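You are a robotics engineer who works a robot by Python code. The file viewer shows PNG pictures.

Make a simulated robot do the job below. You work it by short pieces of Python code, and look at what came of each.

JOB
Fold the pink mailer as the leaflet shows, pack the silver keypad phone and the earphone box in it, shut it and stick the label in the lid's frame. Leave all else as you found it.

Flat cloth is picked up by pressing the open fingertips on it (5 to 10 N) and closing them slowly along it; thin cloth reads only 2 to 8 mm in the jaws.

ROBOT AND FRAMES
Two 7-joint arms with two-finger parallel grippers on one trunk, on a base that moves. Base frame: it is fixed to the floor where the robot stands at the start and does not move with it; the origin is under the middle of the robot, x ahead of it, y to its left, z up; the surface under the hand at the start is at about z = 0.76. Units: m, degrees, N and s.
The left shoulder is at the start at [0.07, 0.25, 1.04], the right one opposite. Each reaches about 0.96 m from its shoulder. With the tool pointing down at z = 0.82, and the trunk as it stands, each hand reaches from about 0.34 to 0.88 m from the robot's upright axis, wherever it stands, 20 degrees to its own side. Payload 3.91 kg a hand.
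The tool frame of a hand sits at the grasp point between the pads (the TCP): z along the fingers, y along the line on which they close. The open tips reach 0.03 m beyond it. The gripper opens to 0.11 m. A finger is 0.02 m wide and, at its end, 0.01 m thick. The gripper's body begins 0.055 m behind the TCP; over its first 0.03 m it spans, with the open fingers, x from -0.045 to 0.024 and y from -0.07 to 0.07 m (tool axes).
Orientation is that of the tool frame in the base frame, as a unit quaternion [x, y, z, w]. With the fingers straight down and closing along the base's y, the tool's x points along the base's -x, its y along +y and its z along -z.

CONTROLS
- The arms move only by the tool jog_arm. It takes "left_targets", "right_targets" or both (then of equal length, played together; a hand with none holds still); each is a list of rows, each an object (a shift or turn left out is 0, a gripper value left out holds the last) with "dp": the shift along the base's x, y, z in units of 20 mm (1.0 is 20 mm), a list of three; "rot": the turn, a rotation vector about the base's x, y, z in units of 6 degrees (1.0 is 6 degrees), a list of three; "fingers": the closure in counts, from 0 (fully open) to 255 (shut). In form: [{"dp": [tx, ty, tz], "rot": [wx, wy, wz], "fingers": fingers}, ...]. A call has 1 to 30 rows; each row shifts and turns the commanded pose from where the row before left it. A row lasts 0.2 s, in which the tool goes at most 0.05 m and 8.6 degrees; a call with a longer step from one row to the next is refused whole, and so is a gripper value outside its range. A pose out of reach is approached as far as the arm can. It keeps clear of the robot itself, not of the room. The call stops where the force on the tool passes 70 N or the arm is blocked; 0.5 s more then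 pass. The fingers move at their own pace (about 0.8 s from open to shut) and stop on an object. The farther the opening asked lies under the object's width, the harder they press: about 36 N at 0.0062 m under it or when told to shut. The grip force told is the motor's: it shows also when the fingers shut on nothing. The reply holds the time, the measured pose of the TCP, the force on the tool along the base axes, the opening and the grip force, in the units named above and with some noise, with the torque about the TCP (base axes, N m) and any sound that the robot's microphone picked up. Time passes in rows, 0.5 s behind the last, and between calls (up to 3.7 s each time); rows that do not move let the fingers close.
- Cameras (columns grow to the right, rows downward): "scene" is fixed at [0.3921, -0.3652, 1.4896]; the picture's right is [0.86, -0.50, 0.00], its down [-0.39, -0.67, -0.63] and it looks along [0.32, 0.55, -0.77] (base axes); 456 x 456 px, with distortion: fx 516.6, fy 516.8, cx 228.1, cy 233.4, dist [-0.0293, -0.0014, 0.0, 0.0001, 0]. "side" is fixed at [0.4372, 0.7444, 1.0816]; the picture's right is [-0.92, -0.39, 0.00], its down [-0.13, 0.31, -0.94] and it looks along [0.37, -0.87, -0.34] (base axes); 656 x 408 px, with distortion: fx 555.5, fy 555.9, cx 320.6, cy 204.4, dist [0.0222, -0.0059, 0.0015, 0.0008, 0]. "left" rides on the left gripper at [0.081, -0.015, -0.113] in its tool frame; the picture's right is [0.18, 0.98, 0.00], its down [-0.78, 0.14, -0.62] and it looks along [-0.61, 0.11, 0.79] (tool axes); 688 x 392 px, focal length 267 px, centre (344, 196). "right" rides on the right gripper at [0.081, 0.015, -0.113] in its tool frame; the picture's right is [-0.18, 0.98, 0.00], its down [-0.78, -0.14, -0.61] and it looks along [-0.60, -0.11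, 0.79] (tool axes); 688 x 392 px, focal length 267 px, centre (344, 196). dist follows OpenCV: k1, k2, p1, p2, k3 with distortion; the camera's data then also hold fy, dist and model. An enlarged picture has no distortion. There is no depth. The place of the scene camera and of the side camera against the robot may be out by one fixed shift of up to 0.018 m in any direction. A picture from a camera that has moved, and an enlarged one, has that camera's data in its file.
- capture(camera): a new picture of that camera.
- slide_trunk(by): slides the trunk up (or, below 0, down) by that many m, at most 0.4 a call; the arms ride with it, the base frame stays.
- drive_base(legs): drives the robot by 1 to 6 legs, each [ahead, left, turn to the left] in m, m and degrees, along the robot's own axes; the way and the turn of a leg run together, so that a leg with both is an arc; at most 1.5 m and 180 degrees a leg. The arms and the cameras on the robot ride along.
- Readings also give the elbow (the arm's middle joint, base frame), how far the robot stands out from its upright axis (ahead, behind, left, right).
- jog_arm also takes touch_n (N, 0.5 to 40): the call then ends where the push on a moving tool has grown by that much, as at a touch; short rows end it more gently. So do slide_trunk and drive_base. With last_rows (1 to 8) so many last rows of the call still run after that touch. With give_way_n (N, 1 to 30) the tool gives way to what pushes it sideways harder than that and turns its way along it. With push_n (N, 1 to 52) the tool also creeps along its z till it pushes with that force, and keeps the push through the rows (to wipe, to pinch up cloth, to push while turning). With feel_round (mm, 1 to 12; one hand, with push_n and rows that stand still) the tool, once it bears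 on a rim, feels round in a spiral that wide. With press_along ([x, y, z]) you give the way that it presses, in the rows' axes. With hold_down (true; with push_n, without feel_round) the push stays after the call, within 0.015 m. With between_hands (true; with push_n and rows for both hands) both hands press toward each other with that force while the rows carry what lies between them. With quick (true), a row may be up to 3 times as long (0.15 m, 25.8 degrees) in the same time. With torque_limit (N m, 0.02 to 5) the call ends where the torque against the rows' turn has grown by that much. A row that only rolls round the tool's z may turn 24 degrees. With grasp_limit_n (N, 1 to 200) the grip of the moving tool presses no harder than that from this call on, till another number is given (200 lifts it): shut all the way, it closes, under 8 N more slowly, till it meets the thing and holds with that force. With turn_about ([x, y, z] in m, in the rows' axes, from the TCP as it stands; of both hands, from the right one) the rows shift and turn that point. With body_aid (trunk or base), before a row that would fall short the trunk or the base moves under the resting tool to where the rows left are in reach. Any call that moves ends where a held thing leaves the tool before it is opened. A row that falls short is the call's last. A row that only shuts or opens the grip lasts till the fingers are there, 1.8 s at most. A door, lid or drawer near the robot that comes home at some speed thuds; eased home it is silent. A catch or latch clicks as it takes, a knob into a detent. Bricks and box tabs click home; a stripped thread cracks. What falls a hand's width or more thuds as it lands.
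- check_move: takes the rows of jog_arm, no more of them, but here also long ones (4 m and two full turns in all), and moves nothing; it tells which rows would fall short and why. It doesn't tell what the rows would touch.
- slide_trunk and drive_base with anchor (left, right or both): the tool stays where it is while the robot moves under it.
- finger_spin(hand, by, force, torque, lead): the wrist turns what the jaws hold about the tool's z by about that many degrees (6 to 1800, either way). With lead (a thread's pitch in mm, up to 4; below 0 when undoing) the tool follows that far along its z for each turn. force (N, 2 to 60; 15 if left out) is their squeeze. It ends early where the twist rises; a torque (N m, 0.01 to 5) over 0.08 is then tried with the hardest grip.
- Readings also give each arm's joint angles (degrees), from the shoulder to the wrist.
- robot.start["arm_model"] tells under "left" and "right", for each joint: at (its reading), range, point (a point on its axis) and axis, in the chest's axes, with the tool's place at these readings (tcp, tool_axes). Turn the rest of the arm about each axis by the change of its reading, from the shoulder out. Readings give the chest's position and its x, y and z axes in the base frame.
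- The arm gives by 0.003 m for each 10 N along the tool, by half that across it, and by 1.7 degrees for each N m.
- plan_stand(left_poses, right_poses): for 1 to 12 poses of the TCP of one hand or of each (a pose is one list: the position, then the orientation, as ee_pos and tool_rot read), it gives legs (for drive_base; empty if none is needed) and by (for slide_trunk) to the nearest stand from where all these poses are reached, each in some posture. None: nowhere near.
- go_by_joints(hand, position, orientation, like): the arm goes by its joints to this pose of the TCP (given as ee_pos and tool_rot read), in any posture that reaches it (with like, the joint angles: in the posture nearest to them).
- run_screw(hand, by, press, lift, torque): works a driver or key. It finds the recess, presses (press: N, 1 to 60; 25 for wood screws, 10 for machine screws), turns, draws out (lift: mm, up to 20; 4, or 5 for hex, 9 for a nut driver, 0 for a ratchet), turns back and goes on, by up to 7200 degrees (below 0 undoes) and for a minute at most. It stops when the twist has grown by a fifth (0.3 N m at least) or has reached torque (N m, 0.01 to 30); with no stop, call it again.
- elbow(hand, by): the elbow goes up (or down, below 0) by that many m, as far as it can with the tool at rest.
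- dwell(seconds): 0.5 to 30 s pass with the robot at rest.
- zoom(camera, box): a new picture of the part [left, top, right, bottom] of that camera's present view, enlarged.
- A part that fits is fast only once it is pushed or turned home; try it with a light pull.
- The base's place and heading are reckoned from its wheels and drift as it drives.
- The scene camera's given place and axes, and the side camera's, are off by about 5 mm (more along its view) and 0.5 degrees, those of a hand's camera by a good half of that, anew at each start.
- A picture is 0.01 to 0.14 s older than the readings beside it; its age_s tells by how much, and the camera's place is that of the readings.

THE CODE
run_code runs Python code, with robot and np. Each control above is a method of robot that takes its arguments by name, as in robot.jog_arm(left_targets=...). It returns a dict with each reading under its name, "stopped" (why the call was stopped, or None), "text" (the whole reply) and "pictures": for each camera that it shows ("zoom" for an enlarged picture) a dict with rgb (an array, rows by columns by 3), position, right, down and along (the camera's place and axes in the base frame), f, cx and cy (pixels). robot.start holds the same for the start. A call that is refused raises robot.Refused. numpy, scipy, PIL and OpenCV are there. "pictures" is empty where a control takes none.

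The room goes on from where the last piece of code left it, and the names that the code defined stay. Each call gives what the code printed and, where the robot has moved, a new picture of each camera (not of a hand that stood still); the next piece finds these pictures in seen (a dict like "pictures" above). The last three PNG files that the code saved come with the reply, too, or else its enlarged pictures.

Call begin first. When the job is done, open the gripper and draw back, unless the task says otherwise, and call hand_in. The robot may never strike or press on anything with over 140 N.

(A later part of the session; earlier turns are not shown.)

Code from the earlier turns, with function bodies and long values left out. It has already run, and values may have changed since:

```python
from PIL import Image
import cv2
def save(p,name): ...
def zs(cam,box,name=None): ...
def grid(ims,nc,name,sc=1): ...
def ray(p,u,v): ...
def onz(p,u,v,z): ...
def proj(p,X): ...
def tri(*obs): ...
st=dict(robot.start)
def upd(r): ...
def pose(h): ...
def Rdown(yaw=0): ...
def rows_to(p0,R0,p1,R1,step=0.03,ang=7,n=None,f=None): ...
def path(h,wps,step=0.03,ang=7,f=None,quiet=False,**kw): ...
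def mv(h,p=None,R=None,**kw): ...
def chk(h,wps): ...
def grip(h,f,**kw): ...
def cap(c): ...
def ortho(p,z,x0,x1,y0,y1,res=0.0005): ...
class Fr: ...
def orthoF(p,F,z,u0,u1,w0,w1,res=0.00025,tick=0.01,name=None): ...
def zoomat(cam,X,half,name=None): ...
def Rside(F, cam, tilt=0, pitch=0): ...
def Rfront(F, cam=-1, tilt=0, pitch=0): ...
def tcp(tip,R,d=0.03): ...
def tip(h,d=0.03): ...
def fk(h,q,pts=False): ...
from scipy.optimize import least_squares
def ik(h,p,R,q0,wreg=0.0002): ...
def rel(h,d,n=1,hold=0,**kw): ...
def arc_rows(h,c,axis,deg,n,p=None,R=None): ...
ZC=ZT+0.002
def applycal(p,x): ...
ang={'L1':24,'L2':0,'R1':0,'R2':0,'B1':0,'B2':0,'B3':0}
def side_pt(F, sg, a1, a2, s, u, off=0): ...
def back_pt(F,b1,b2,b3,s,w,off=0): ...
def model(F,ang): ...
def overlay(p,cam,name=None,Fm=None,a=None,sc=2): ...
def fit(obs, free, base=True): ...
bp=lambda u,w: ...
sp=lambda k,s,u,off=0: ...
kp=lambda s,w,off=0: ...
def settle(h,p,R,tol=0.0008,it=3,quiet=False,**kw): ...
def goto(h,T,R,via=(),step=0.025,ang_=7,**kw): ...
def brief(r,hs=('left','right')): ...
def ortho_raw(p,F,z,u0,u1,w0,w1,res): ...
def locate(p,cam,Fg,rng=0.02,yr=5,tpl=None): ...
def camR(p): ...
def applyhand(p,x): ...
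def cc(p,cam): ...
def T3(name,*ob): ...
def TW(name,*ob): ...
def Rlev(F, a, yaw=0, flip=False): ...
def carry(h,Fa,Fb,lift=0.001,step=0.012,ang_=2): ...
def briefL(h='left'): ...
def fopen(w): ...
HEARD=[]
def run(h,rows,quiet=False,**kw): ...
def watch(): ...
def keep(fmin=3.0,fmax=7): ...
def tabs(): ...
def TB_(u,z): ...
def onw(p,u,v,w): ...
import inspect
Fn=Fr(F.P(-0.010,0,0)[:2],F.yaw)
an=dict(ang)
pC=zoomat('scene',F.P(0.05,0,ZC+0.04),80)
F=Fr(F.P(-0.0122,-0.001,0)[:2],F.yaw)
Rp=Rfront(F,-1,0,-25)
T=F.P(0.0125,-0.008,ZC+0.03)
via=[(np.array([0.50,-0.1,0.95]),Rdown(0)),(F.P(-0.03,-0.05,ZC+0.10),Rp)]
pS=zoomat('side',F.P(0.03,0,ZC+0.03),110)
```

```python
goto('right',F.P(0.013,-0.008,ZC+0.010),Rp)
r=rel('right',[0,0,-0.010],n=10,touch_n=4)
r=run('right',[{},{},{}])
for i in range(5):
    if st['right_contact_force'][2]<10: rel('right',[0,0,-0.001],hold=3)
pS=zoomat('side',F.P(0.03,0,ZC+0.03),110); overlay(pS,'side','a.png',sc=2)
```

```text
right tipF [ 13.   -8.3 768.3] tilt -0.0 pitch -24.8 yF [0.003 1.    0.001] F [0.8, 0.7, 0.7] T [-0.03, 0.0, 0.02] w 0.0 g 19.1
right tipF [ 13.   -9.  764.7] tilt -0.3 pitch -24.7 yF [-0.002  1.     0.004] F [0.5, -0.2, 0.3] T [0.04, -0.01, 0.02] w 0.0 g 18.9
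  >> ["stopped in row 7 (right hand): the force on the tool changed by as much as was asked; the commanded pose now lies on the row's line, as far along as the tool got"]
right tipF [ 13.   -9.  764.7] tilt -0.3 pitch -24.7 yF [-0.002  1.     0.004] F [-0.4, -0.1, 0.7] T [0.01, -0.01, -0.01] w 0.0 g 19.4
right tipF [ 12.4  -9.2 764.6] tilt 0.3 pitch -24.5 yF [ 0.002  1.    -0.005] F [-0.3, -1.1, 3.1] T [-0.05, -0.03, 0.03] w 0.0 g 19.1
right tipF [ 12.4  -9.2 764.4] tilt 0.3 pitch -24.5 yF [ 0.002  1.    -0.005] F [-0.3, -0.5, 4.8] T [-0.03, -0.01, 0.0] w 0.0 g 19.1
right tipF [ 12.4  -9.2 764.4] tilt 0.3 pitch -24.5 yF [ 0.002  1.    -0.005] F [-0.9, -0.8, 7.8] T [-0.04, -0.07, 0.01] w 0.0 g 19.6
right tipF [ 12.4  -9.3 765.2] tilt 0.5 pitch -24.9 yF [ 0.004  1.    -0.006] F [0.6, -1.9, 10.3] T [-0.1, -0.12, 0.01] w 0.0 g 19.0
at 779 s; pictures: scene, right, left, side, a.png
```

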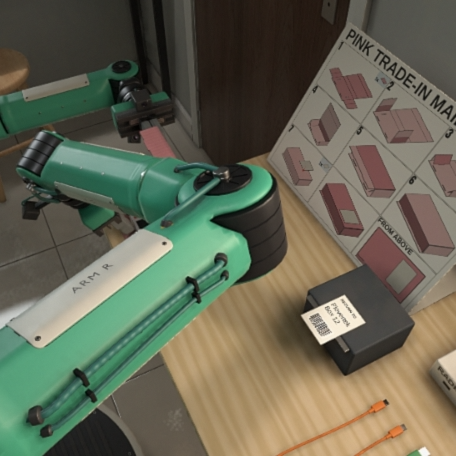

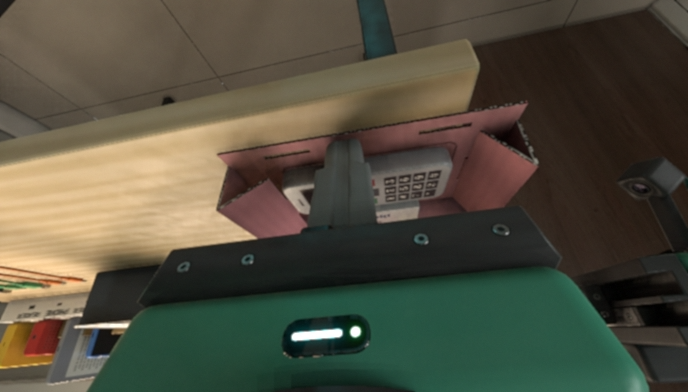

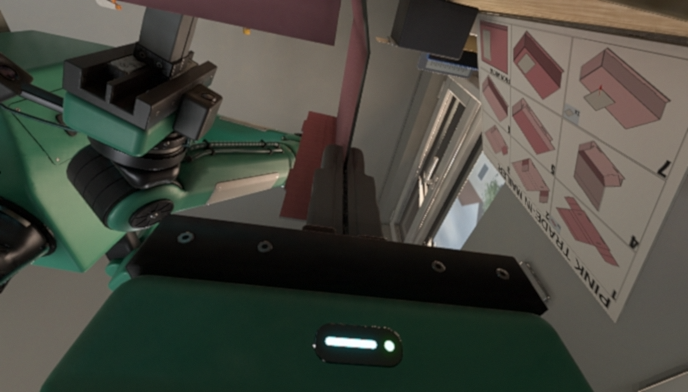

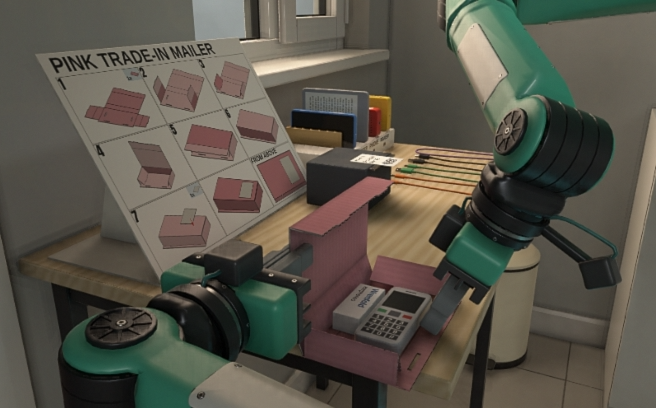

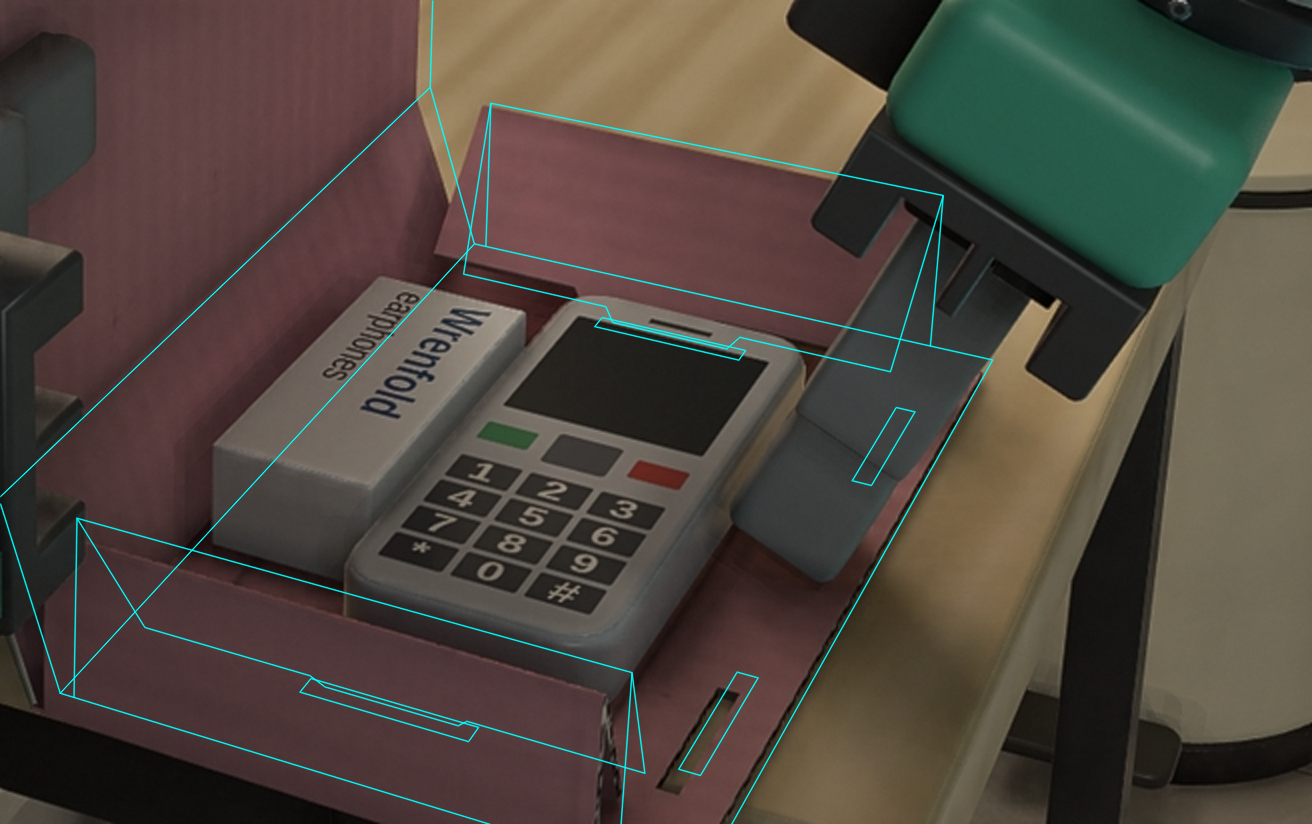

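```python
p1=zs('right',[195,130,335,240],'a.png')
p2=zs('right',[430,85,570,195],'b.png')
p3=zoomat('side',F.P(0.06,-0.068,ZC+0.012),55,'c.png')
print(HEARD)
```

```text
[(359.3, ['heard: click']), (605.3, ['heard: click'])]
at 779 s; pictures: a.png, b.png, c.png
```

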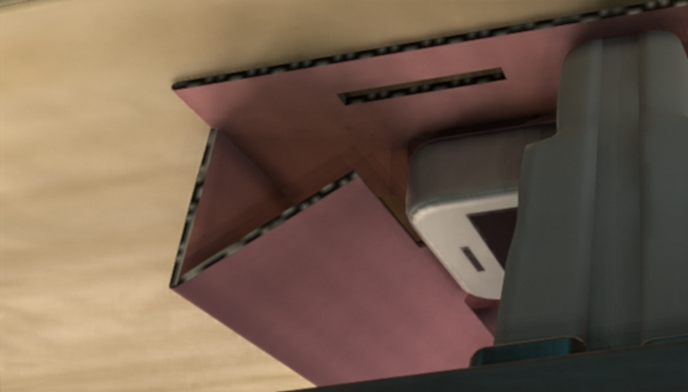

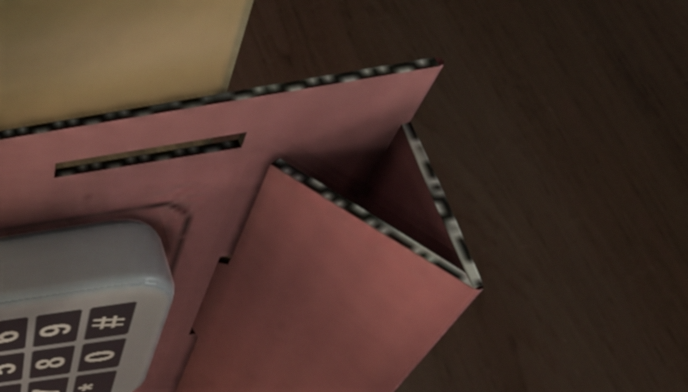

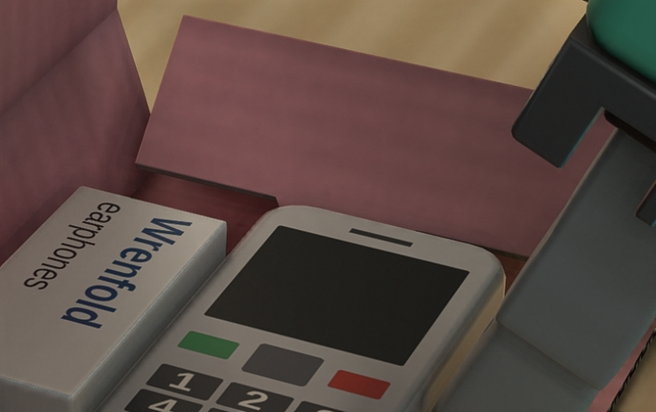

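```python
for p,n in((p1,'a.png'),(p2,'b.png')):
    im=cv2.resize(np.asarray(p['rgb']),None,fx=2,fy=2,interpolation=cv2.INTER_CUBIC)
    im=np.clip((im/255.)**0.7*255,0,255).astype(np.uint8)
    Image.fromarray(im).save(n)
print({k:v for k,v in p1.items() if k!='rgb'})
```

```text
{'position': array([0.4007, 0.2717, 0.8601]), 'right': array([0.2493, 0.966 , 0.0691]), 'down': array([ 0.4329, -0.175 ,  0.8843]), 'along': array([ 0.8662, -0.1906, -0.4618]), 'f': 950.8, 'cx': 625.5, 'cy': 235.2, 'age_s': 0.026}
at 779 s; pictures: a.png, b.png
```

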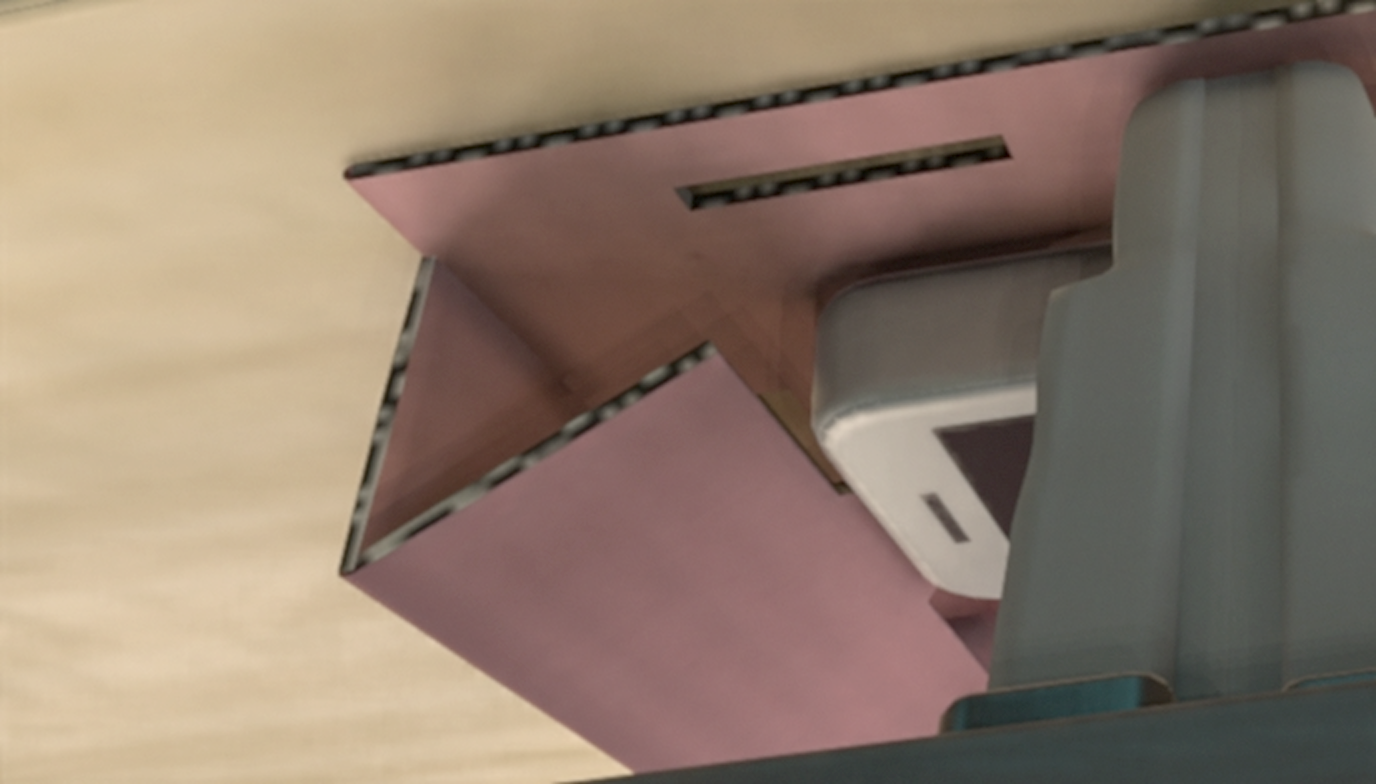

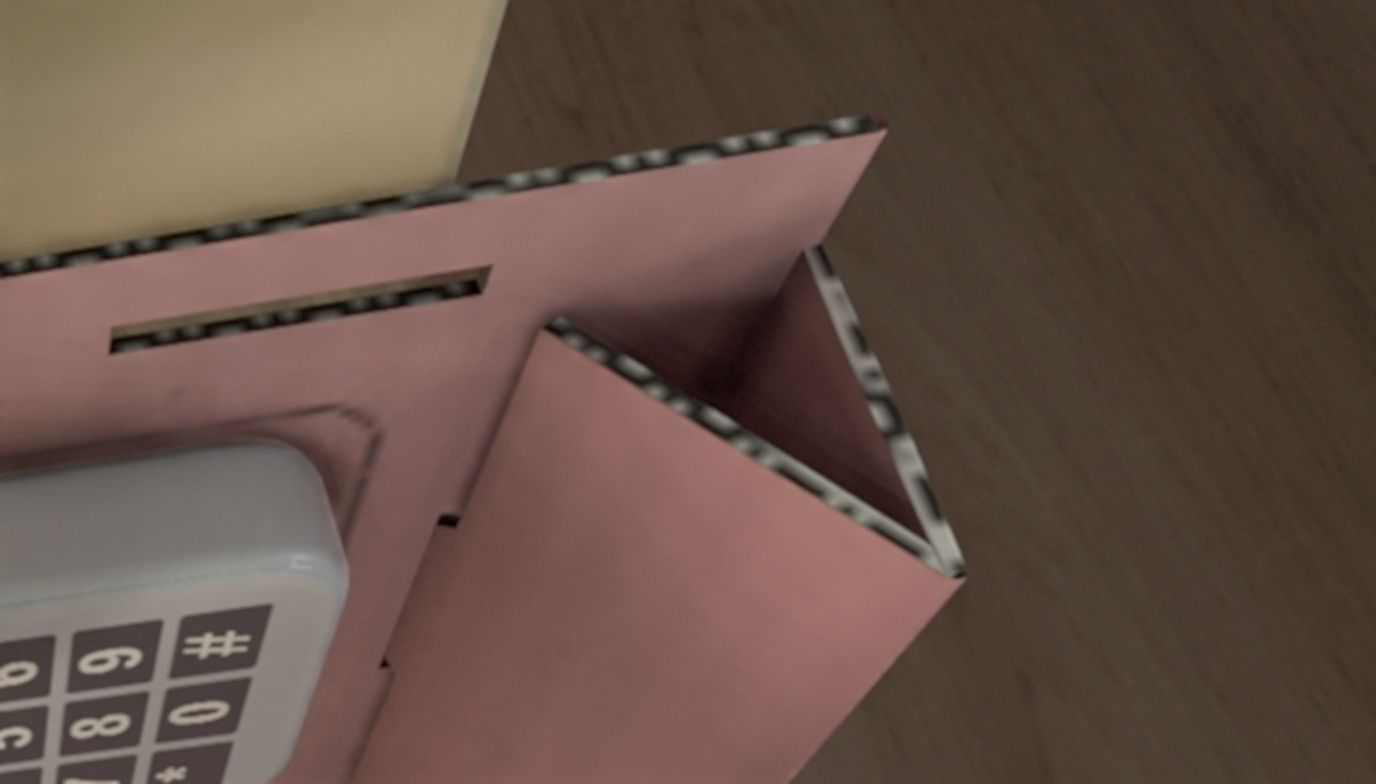

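```python
def h2(u,v): return ((u+0.5)/2-0.5,(v+0.5)/2-0.5)
obs=[(p1,(0,-88),(346,177)),(p1,(8,-62),(675,190)),(p1,(8,-33),(1003,135)),(p1,(11.5,-33),(1013,156)),(p1,(11.5,-62),(692,210)),
(p2,(0,88),(888,128)),(p2,(8,33),(111,328)),(p2,(8,62),(492,266)),(p2,(11.5,62),(483,293)),(p2,(11.5,33),(110,353)),(p2,(12,88),(820,246)),(p1,(12,-88),(424,257))]
def res(x):
    Fm=Fr(F.P(x[0],x[1],0)[:2],F.yaw+x[2]); r=[]
    for p,(u,w),uv in obs: r+=list(proj(p,Fm.P(u/1e3,w/1e3,ZC+x[3]))[0]-h2(*uv))
    return np.array(r)
s=least_squares(res,[0,0,0,0],x_scale=[.001,.001,1,.001]); print(s.x*[1e3,1e3,1,1e3],s.fun.round(1))
Fm=Fr(F.P(s.x[0],s.x[1],0)[:2],F.yaw+s.x[2]); zc=ZC+s.x[3]
def onu(p,uv,u,Fm):
    o=np.array(p['position']); d=np.array(p['right'])*(uv[0]-p['cx'])/p['f']+np.array(p['down'])*(uv[1]-p['cy'])/p.get('fy',p['f'])+np.array(p['along'])
    t=(u-(o-Fm.P(0,0,0))@Fm.U)/(d@Fm.U); return Fm.inv(o+t*d)
for p,uv,u,n in((p1,(428,258),.012,'Rfoot'),(p1,(352,567),.012,'Rridge'),(p1,(709,347),.0148,'Rtip'),(p2,(812,248),.012,'Lfoot'),(p2,(950,567),.012,'Lridge'),(p2,(552,321),.0148,'Ltip')):
    print(n,((onu(p,h2(*uv),u,Fm)-[0,0,zc])*1000).round(1))
for p,uv in [(o[0],o[2]) for o in obs]+[(p2,(441,514)),(p2,(380,665)),(p1,(850,491))]:
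    print(uv,(Fm.inv(onz(p,*h2(*uv),zc))*1000).round(1))
```

```text
[-3.4653  4.0874  0.1506 -2.3888] [-1.1  1.7  0.9 -1.4 -1.  -0.4 -0.3  1.3  0.9  0.1 -1.2  0.7  3.3 -1.2 -0.5 -0.8 -1.6  0.7  2.   0.3 -0.4 -1.3 -1.   0.4]
Rfoot [ 12.  -87.4   0.1]
Rridge [ 12.  -89.9  30.4]
Rtip [ 14.8 -61.3  12.3]
Lfoot [12.  87.4  0.3]
Lridge [12.  86.2 30.6]
Ltip [14.8 68.1  1.2]
(346, 177) [ -0.4 -87.6 758.9]
(675, 190) [  8.3 -62.3 758.9]
(1003, 135) [  8.1 -32.9 758.9]
(1013, 156) [ 11.1 -32.9 758.9]
(692, 210) [ 11.4 -62.2 758.9]
(888, 128) [ -0.1  88.1 758.9]
(111, 328) [  8.2  32.5 758.9]
(492, 266) [  8.2  62.1 758.9]
(483, 293) [ 11.4  62.2 758.9]
(110, 353) [ 11.3  32.7 758.9]
(820, 246) [ 12.3  88.2 758.9]
(424, 257) [ 11.9 -87.8 758.9]
(441, 514) [ 43.4  66.2 758.9]
(380, 665) [ 71.9  66.2 758.9]
(850, 491) [ 66.4 -67.8 758.9]
at 779 s; pictures: none, as the robot has not moved
```

```python
p4=zs('right',[300,110,400,167],'a.png')
pR,RR=pose('right'); M=RR.as_matrix()
im=np.asarray(p4['rgb']).copy()
for sx in(-1,1):
  for sy in(-1,0,1):
    uv=proj(p4,pR+M@np.array([sx*0.01,sy*0.01,0.03]))[0]; cv2.circle(im,(int(uv[0]),int(uv[1])),2,(0,255,255),-1)
Image.fromarray(im).resize((1376,784)).save('a.png')
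print(F.inv(tip('right')),Fm.inv(tip('right')))
```

```text
[ 0.0124 -0.0093  0.7652] [ 0.0159 -0.0134  0.7652]
at 779 s; pictures: a.png
```

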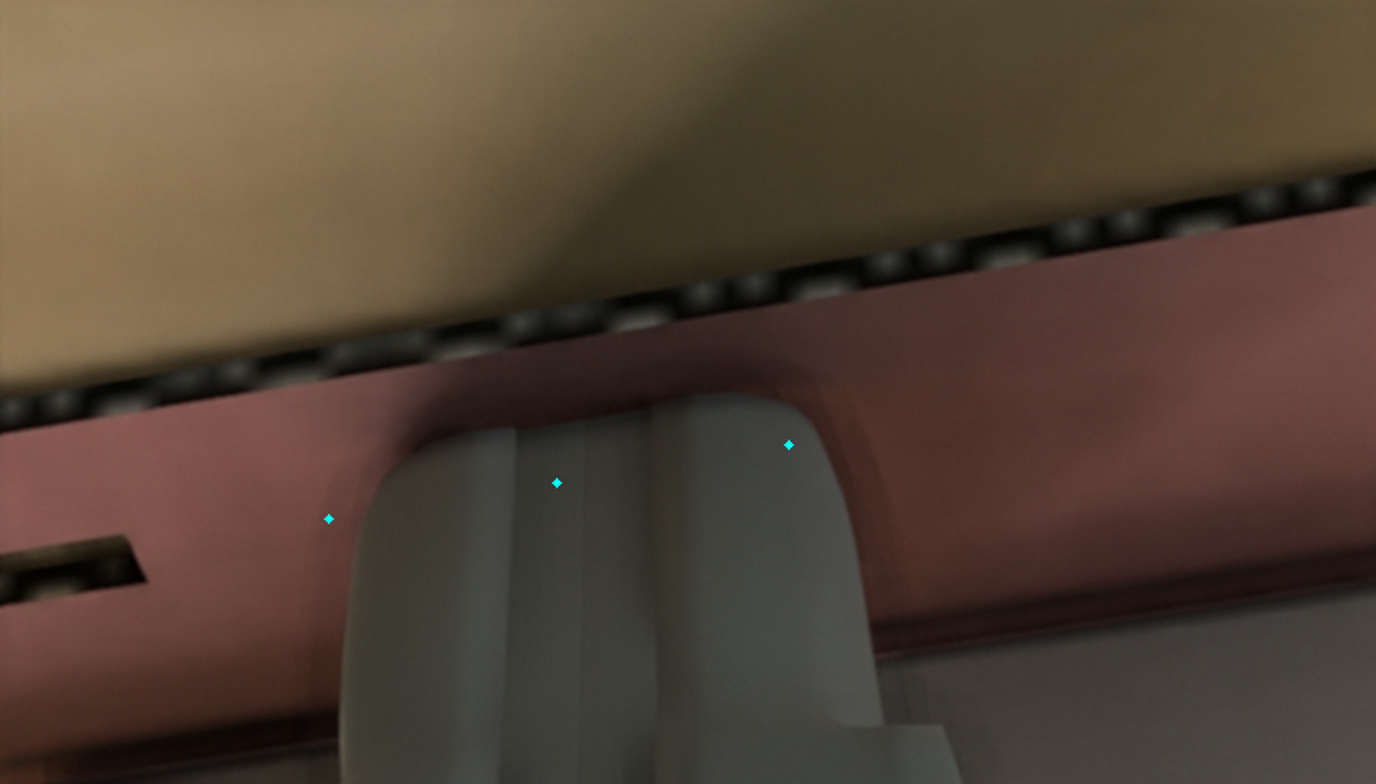

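```python
def rc(p):
    q=dict(p); q['position']=np.array(p['position'])-0.0014*np.array(p['right'])+0.0024*np.array(p['down']); return q
def fitbase(obs,F0):
    def res(x):
        Fm=Fr(F0.P(x[0],x[1],0)[:2],F0.yaw+x[2]); r=[]
        for p,(u,w),uv in obs: r+=list(proj(rc(p),Fm.P(u/1e3,w/1e3,ZC+x[3]))[0]-h2(*uv))
        return np.array(r)
    s=least_squares(res,[0,0,0,0],x_scale=[.001,.001,1,.001]); print('du,dw,dyaw,dz',(s.x*[1e3,1e3,1,1e3]).round(2),np.abs(s.fun).max().round(1))
    return Fr(F0.P(s.x[0],s.x[1],0)[:2],F0.yaw+s.x[2]),ZC+s.x[3]
FR,zc=fitbase(obs,F)
c2=F.P(0.1157,0,0.858-0.0635)
r=run('left',arc_rows('left',c2,-F.W,-24,7)+[{},{},{}])
ang.update(B1=72,B2=-6)
rel('right',[0,0,0.012],n=4,quiet=True)
rel('right',-0.01*F.U+[0,0,0.04],n=3,quiet=True)
grip('right',fopen(0.034),quiet=True)
Rq=Rfront(FR,-1,8,0)
goto('right',FR.P(0.058,-0.079,ZC+0.045),Rq,via=[(FR.P(0.02,-0.079,ZC+0.06),Rq)])
pS=zoomat('side',F.P(0.06,-0.06,ZC+0.03),90); overlay(pS,'side','a.png',sc=2)
```

```text
du,dw,dyaw,dz [-2.62  2.38  0.15 -0.36] 3.3
left tipF [142.4  66.5 852.9] tilt 89.9 pitch -0.4 yF [ 0.917  0.007 -0.4  ] F [1.0, 1.8, -0.6] T [-0.08, -0.11, -0.01] w 0.001 g 36.2
right tipF [ 55.6 -76.4 806.7] tilt 8.0 pitch -0.1 yF [-0.003  0.99  -0.14 ] F [0.4, 0.5, -0.3] T [-0.02, -0.02, -0.02] w 0.0338 g 0.0
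at 786 s; pictures: scene, right, left, side, a.png
```

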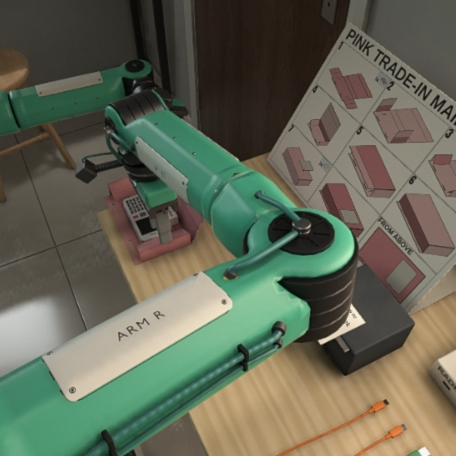

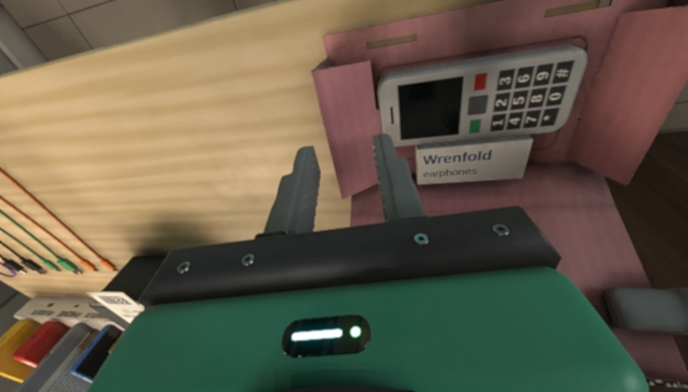

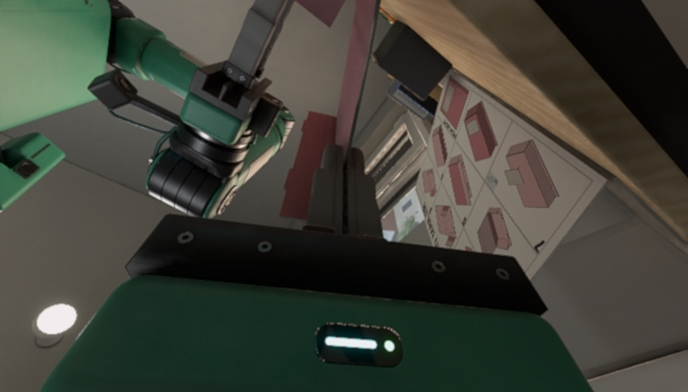

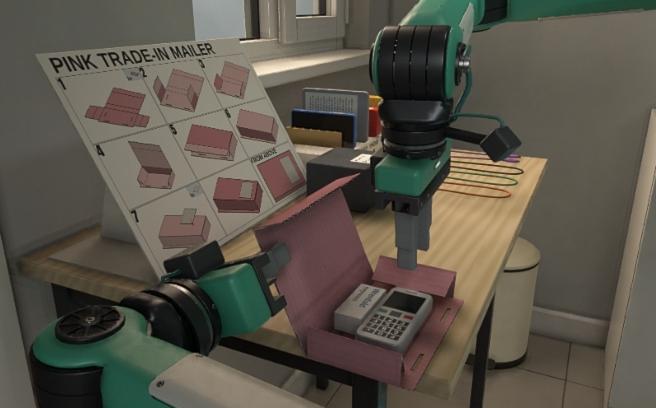

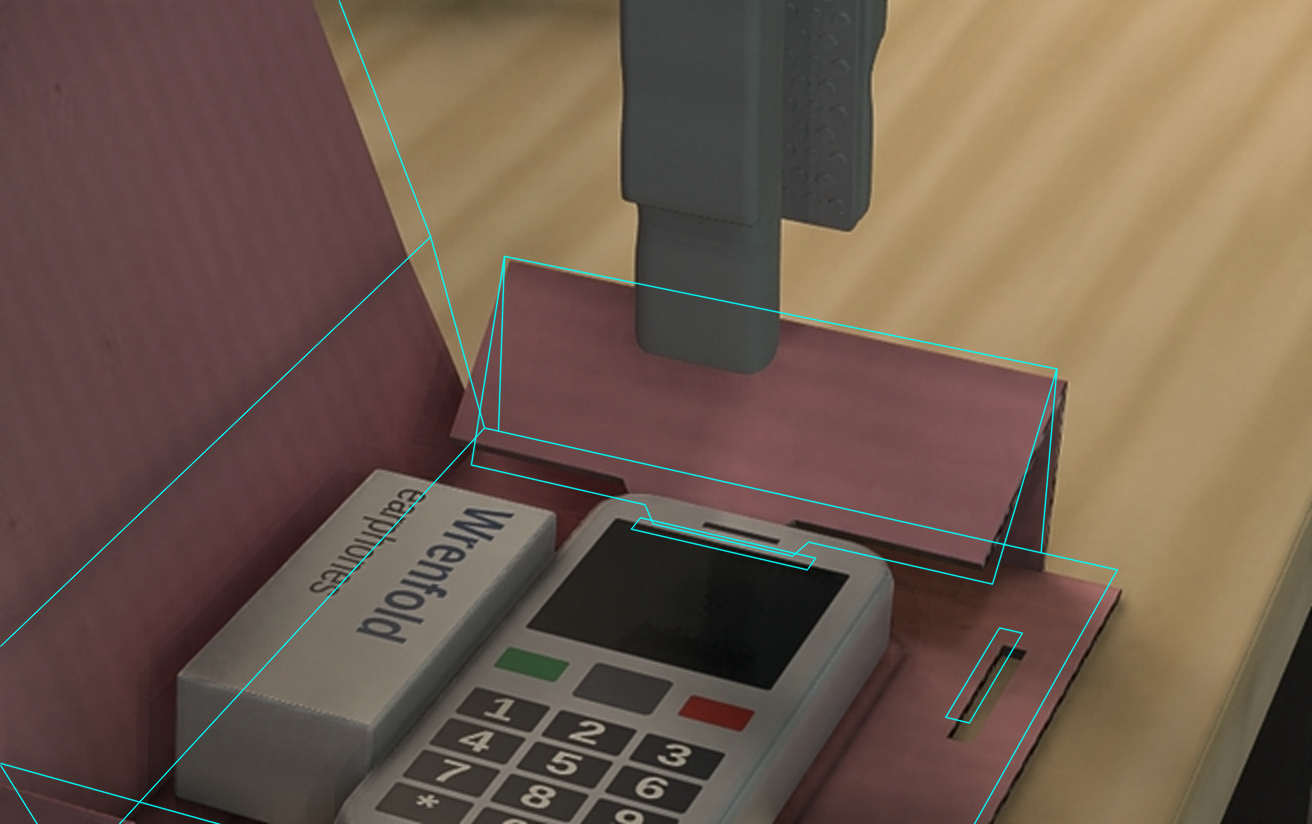

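```python
def z2(cam,box,name,g=0.7,sc=2):
    p=zs(cam,box)
    im=cv2.resize(np.asarray(p['rgb']),None,fx=sc,fy=sc,interpolation=cv2.INTER_CUBIC)
    Image.fromarray(np.clip((im/255.)**g*255,0,255).astype(np.uint8)).save(name); return p
p1=z2('right',[280,20,480,134],'a.png')
p2=z2('right',[490,0,688,113],'b.png')
orthoF(rc(cap('right')),FR,ZC,-0.01,0.11,-0.10,0.10,res=0.0002,name='c.png');
```

```text
at 786 s; pictures: a.png, b.png, c.png
```

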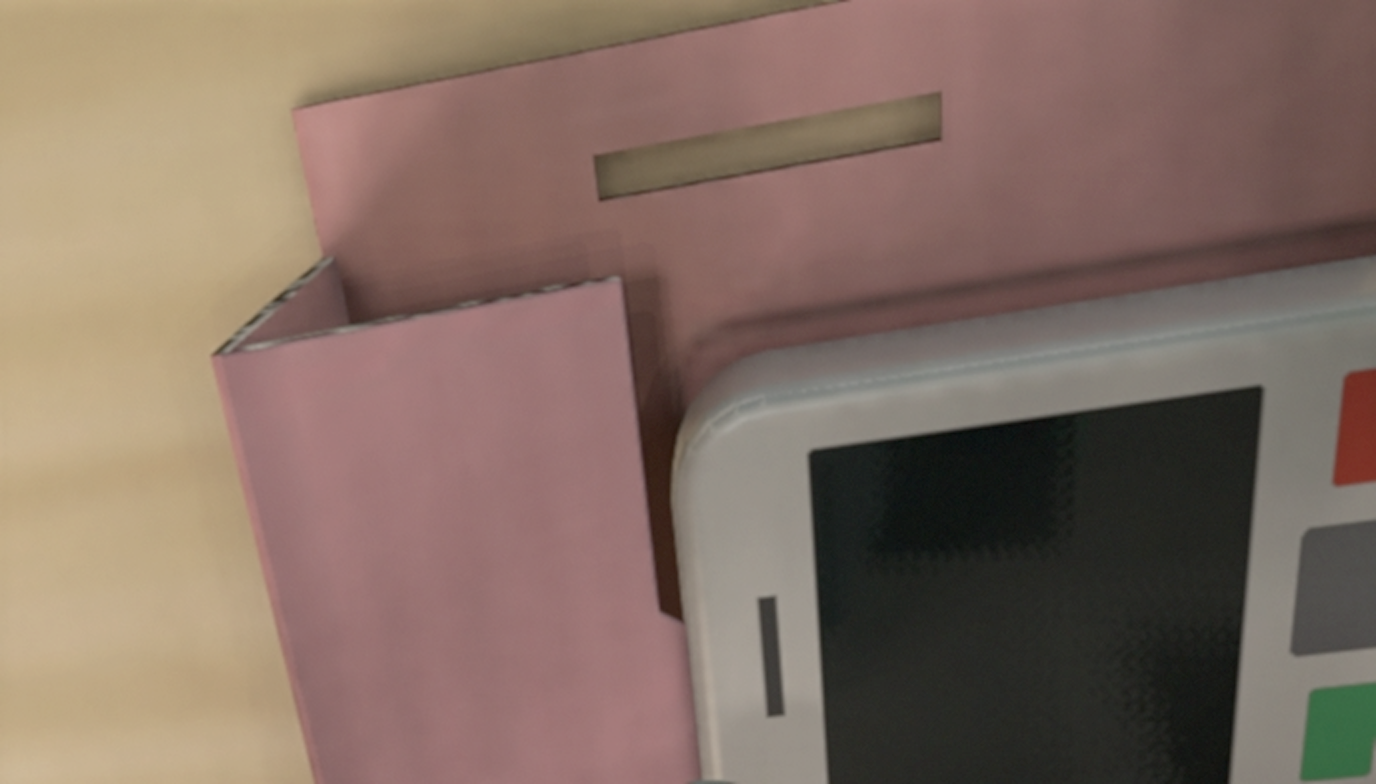

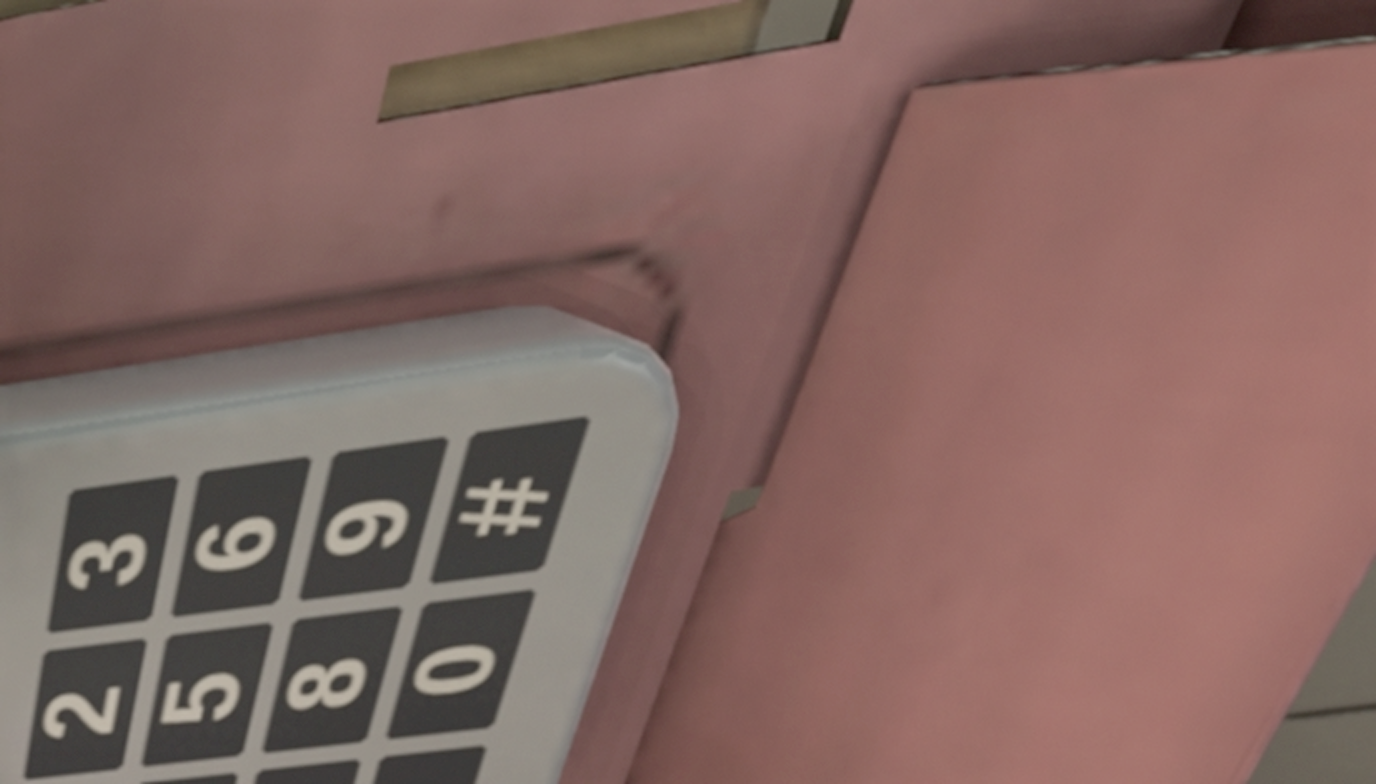

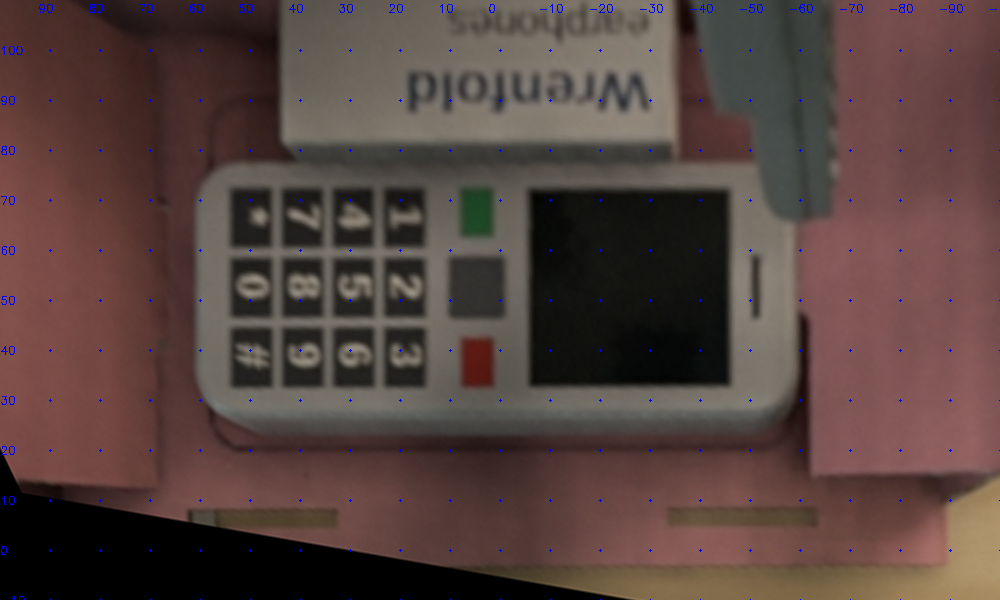

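```python
obs=[(p1,(0,-88),(294,108)),(p1,(8.2,-62.2),(594,155)),(p1,(8.2,-32.8),(942,92)),(p1,(11.4,-32.8),(941,140)),(p1,(11.4,-62.2),(599,201)),
(p2,(8.2,32.8),(389,66)),(p2,(11.4,32.8),(378,123)),(p2,(11.4,62.2),(839,41)),(p2,(43.4,66.2),(728,492))]
FR,zc=fitbase(obs,FR)
def rR():
    t=FR.inv(tip('right')); f=np.array(st['right_contact_force']); fl=np.array(st['left_contact_force'])
    print('R tip',((t-[0,0,ZC])*1000).round(1),'F uwz',np.round([f@FR.U,f@FR.W,f[2]],1),'open',round(st['right_width']*1000,1),'g',st['right_gripper_force'],'| L F',np.round([fl@FR.U,fl@FR.W,fl[2]],1))
Rq=Rfront(FR,-1,8,0)
grip('right',fopen(0.027),quiet=True)
goto('right',FR.P(0.060,-0.0818,ZC+0.036),Rq,quiet=True); rR()
goto('right',FR.P(0.060,-0.0818,ZC+0.022),Rq,step=0.005,quiet=True); rR()
p1=z2('right',[270,40,470,154],'a.png')
pS=zoomat('side',F.P(0.05,-0.07,ZC+0.02),60,'b.png')
```

```text
du,dw,dyaw,dz [-3.29 -0.64  0.14  1.66] 2.2
R tip [ 60.7 -82.3  36.2] F uwz [0.5 0.2 0.2] open 28.0 g 0.1 | L F [ 0.1  0.2 -0.7]
R tip [ 59.9 -81.5  21.7] F uwz [-0.7  0.6  0.6] open 28.0 g 0.0 | L F [ 0.4 -0.1 -0.7]
at 790 s; pictures: scene, right, side, a.png, b.png
```

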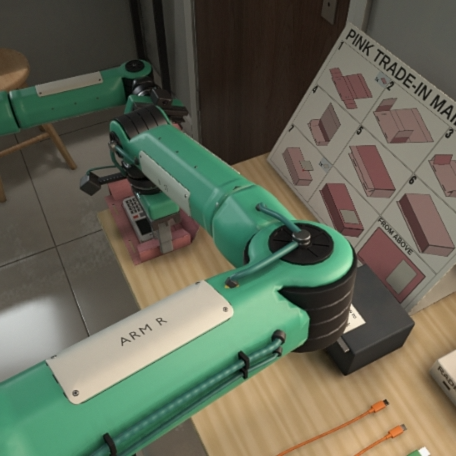

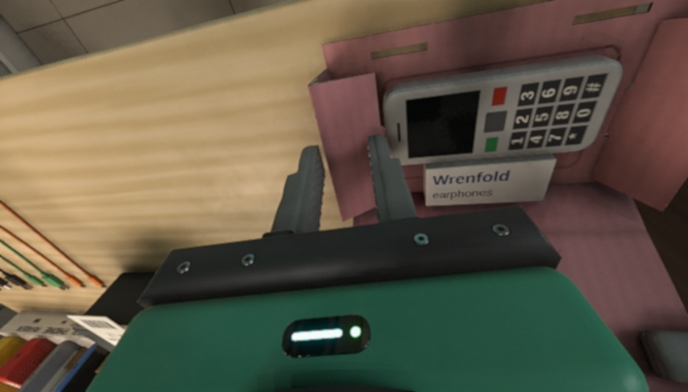

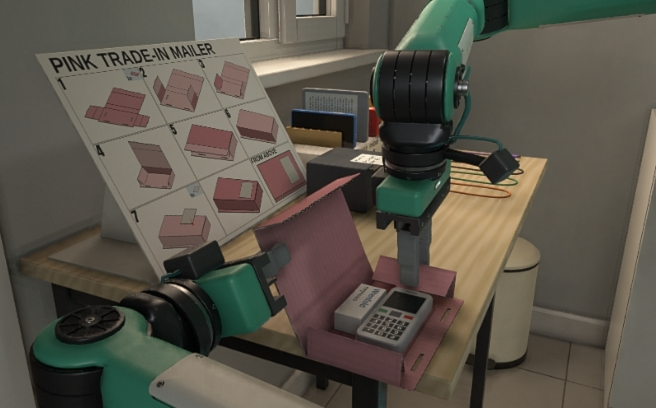

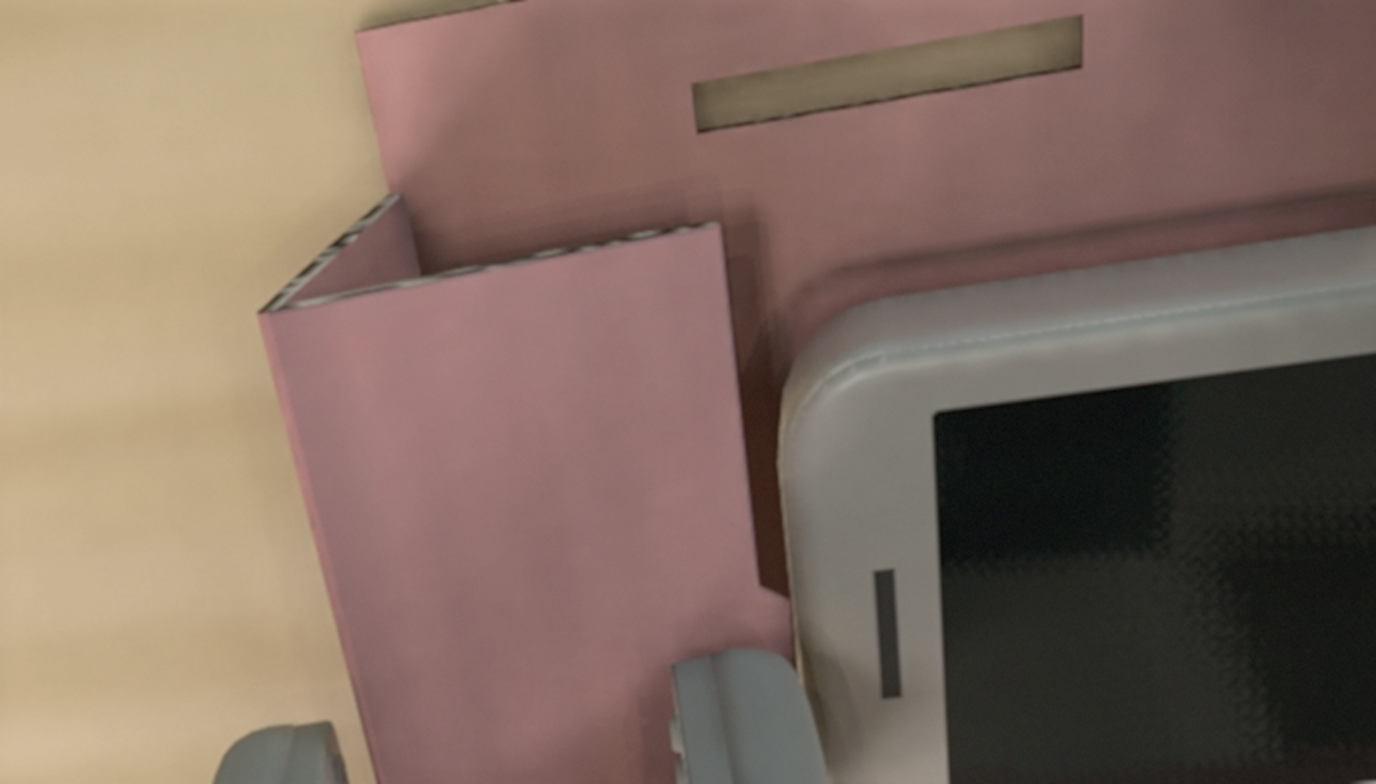

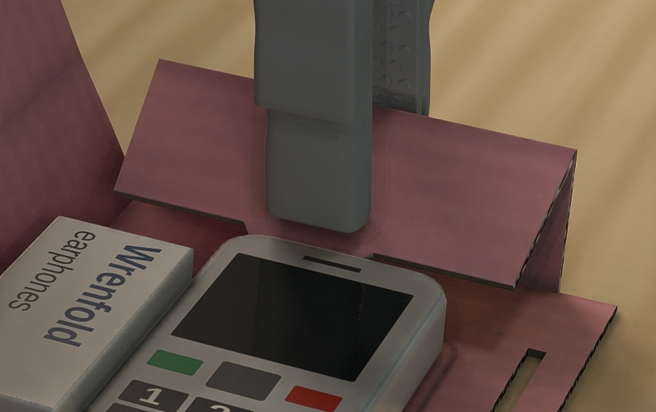

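```python
def step(du,dw,dz,h='right',n=3,Fq=None):
    Fq=Fq or FR
    r=rel(h,(du*Fq.U+dw*Fq.W+np.array([0,0,dz]))/1000,n=n,hold=3,quiet=True); rR(); return r
step(0,-1.5,-3)
step(0,-0.5,-3)
step(0,0,-2)
p1=z2('right',[270,40,470,154],'a.png')
pS=zoomat('side',F.P(0.05,-0.07,ZC+0.02),60,'b.png')
```

```text
R tip [ 58.4 -82.7  18.2] F uwz [0.7 0.5 0. ] open 28.0 g 0.4 | L F [-0.2 -0.1 -0.3]
R tip [ 60.  -84.   16.6] F uwz [-0.6  0.7 -0.1] open 28.2 g 0.0 | L F [ 0.4 -0.2 -0.2]
R tip [ 59.7 -83.5  14.3] F uwz [0.2 0.1 0.6] open 27.8 g 0.1 | L F [-0.2  0.3  1. ]
at 794 s; pictures: scene, right, side, a.png, b.png
```

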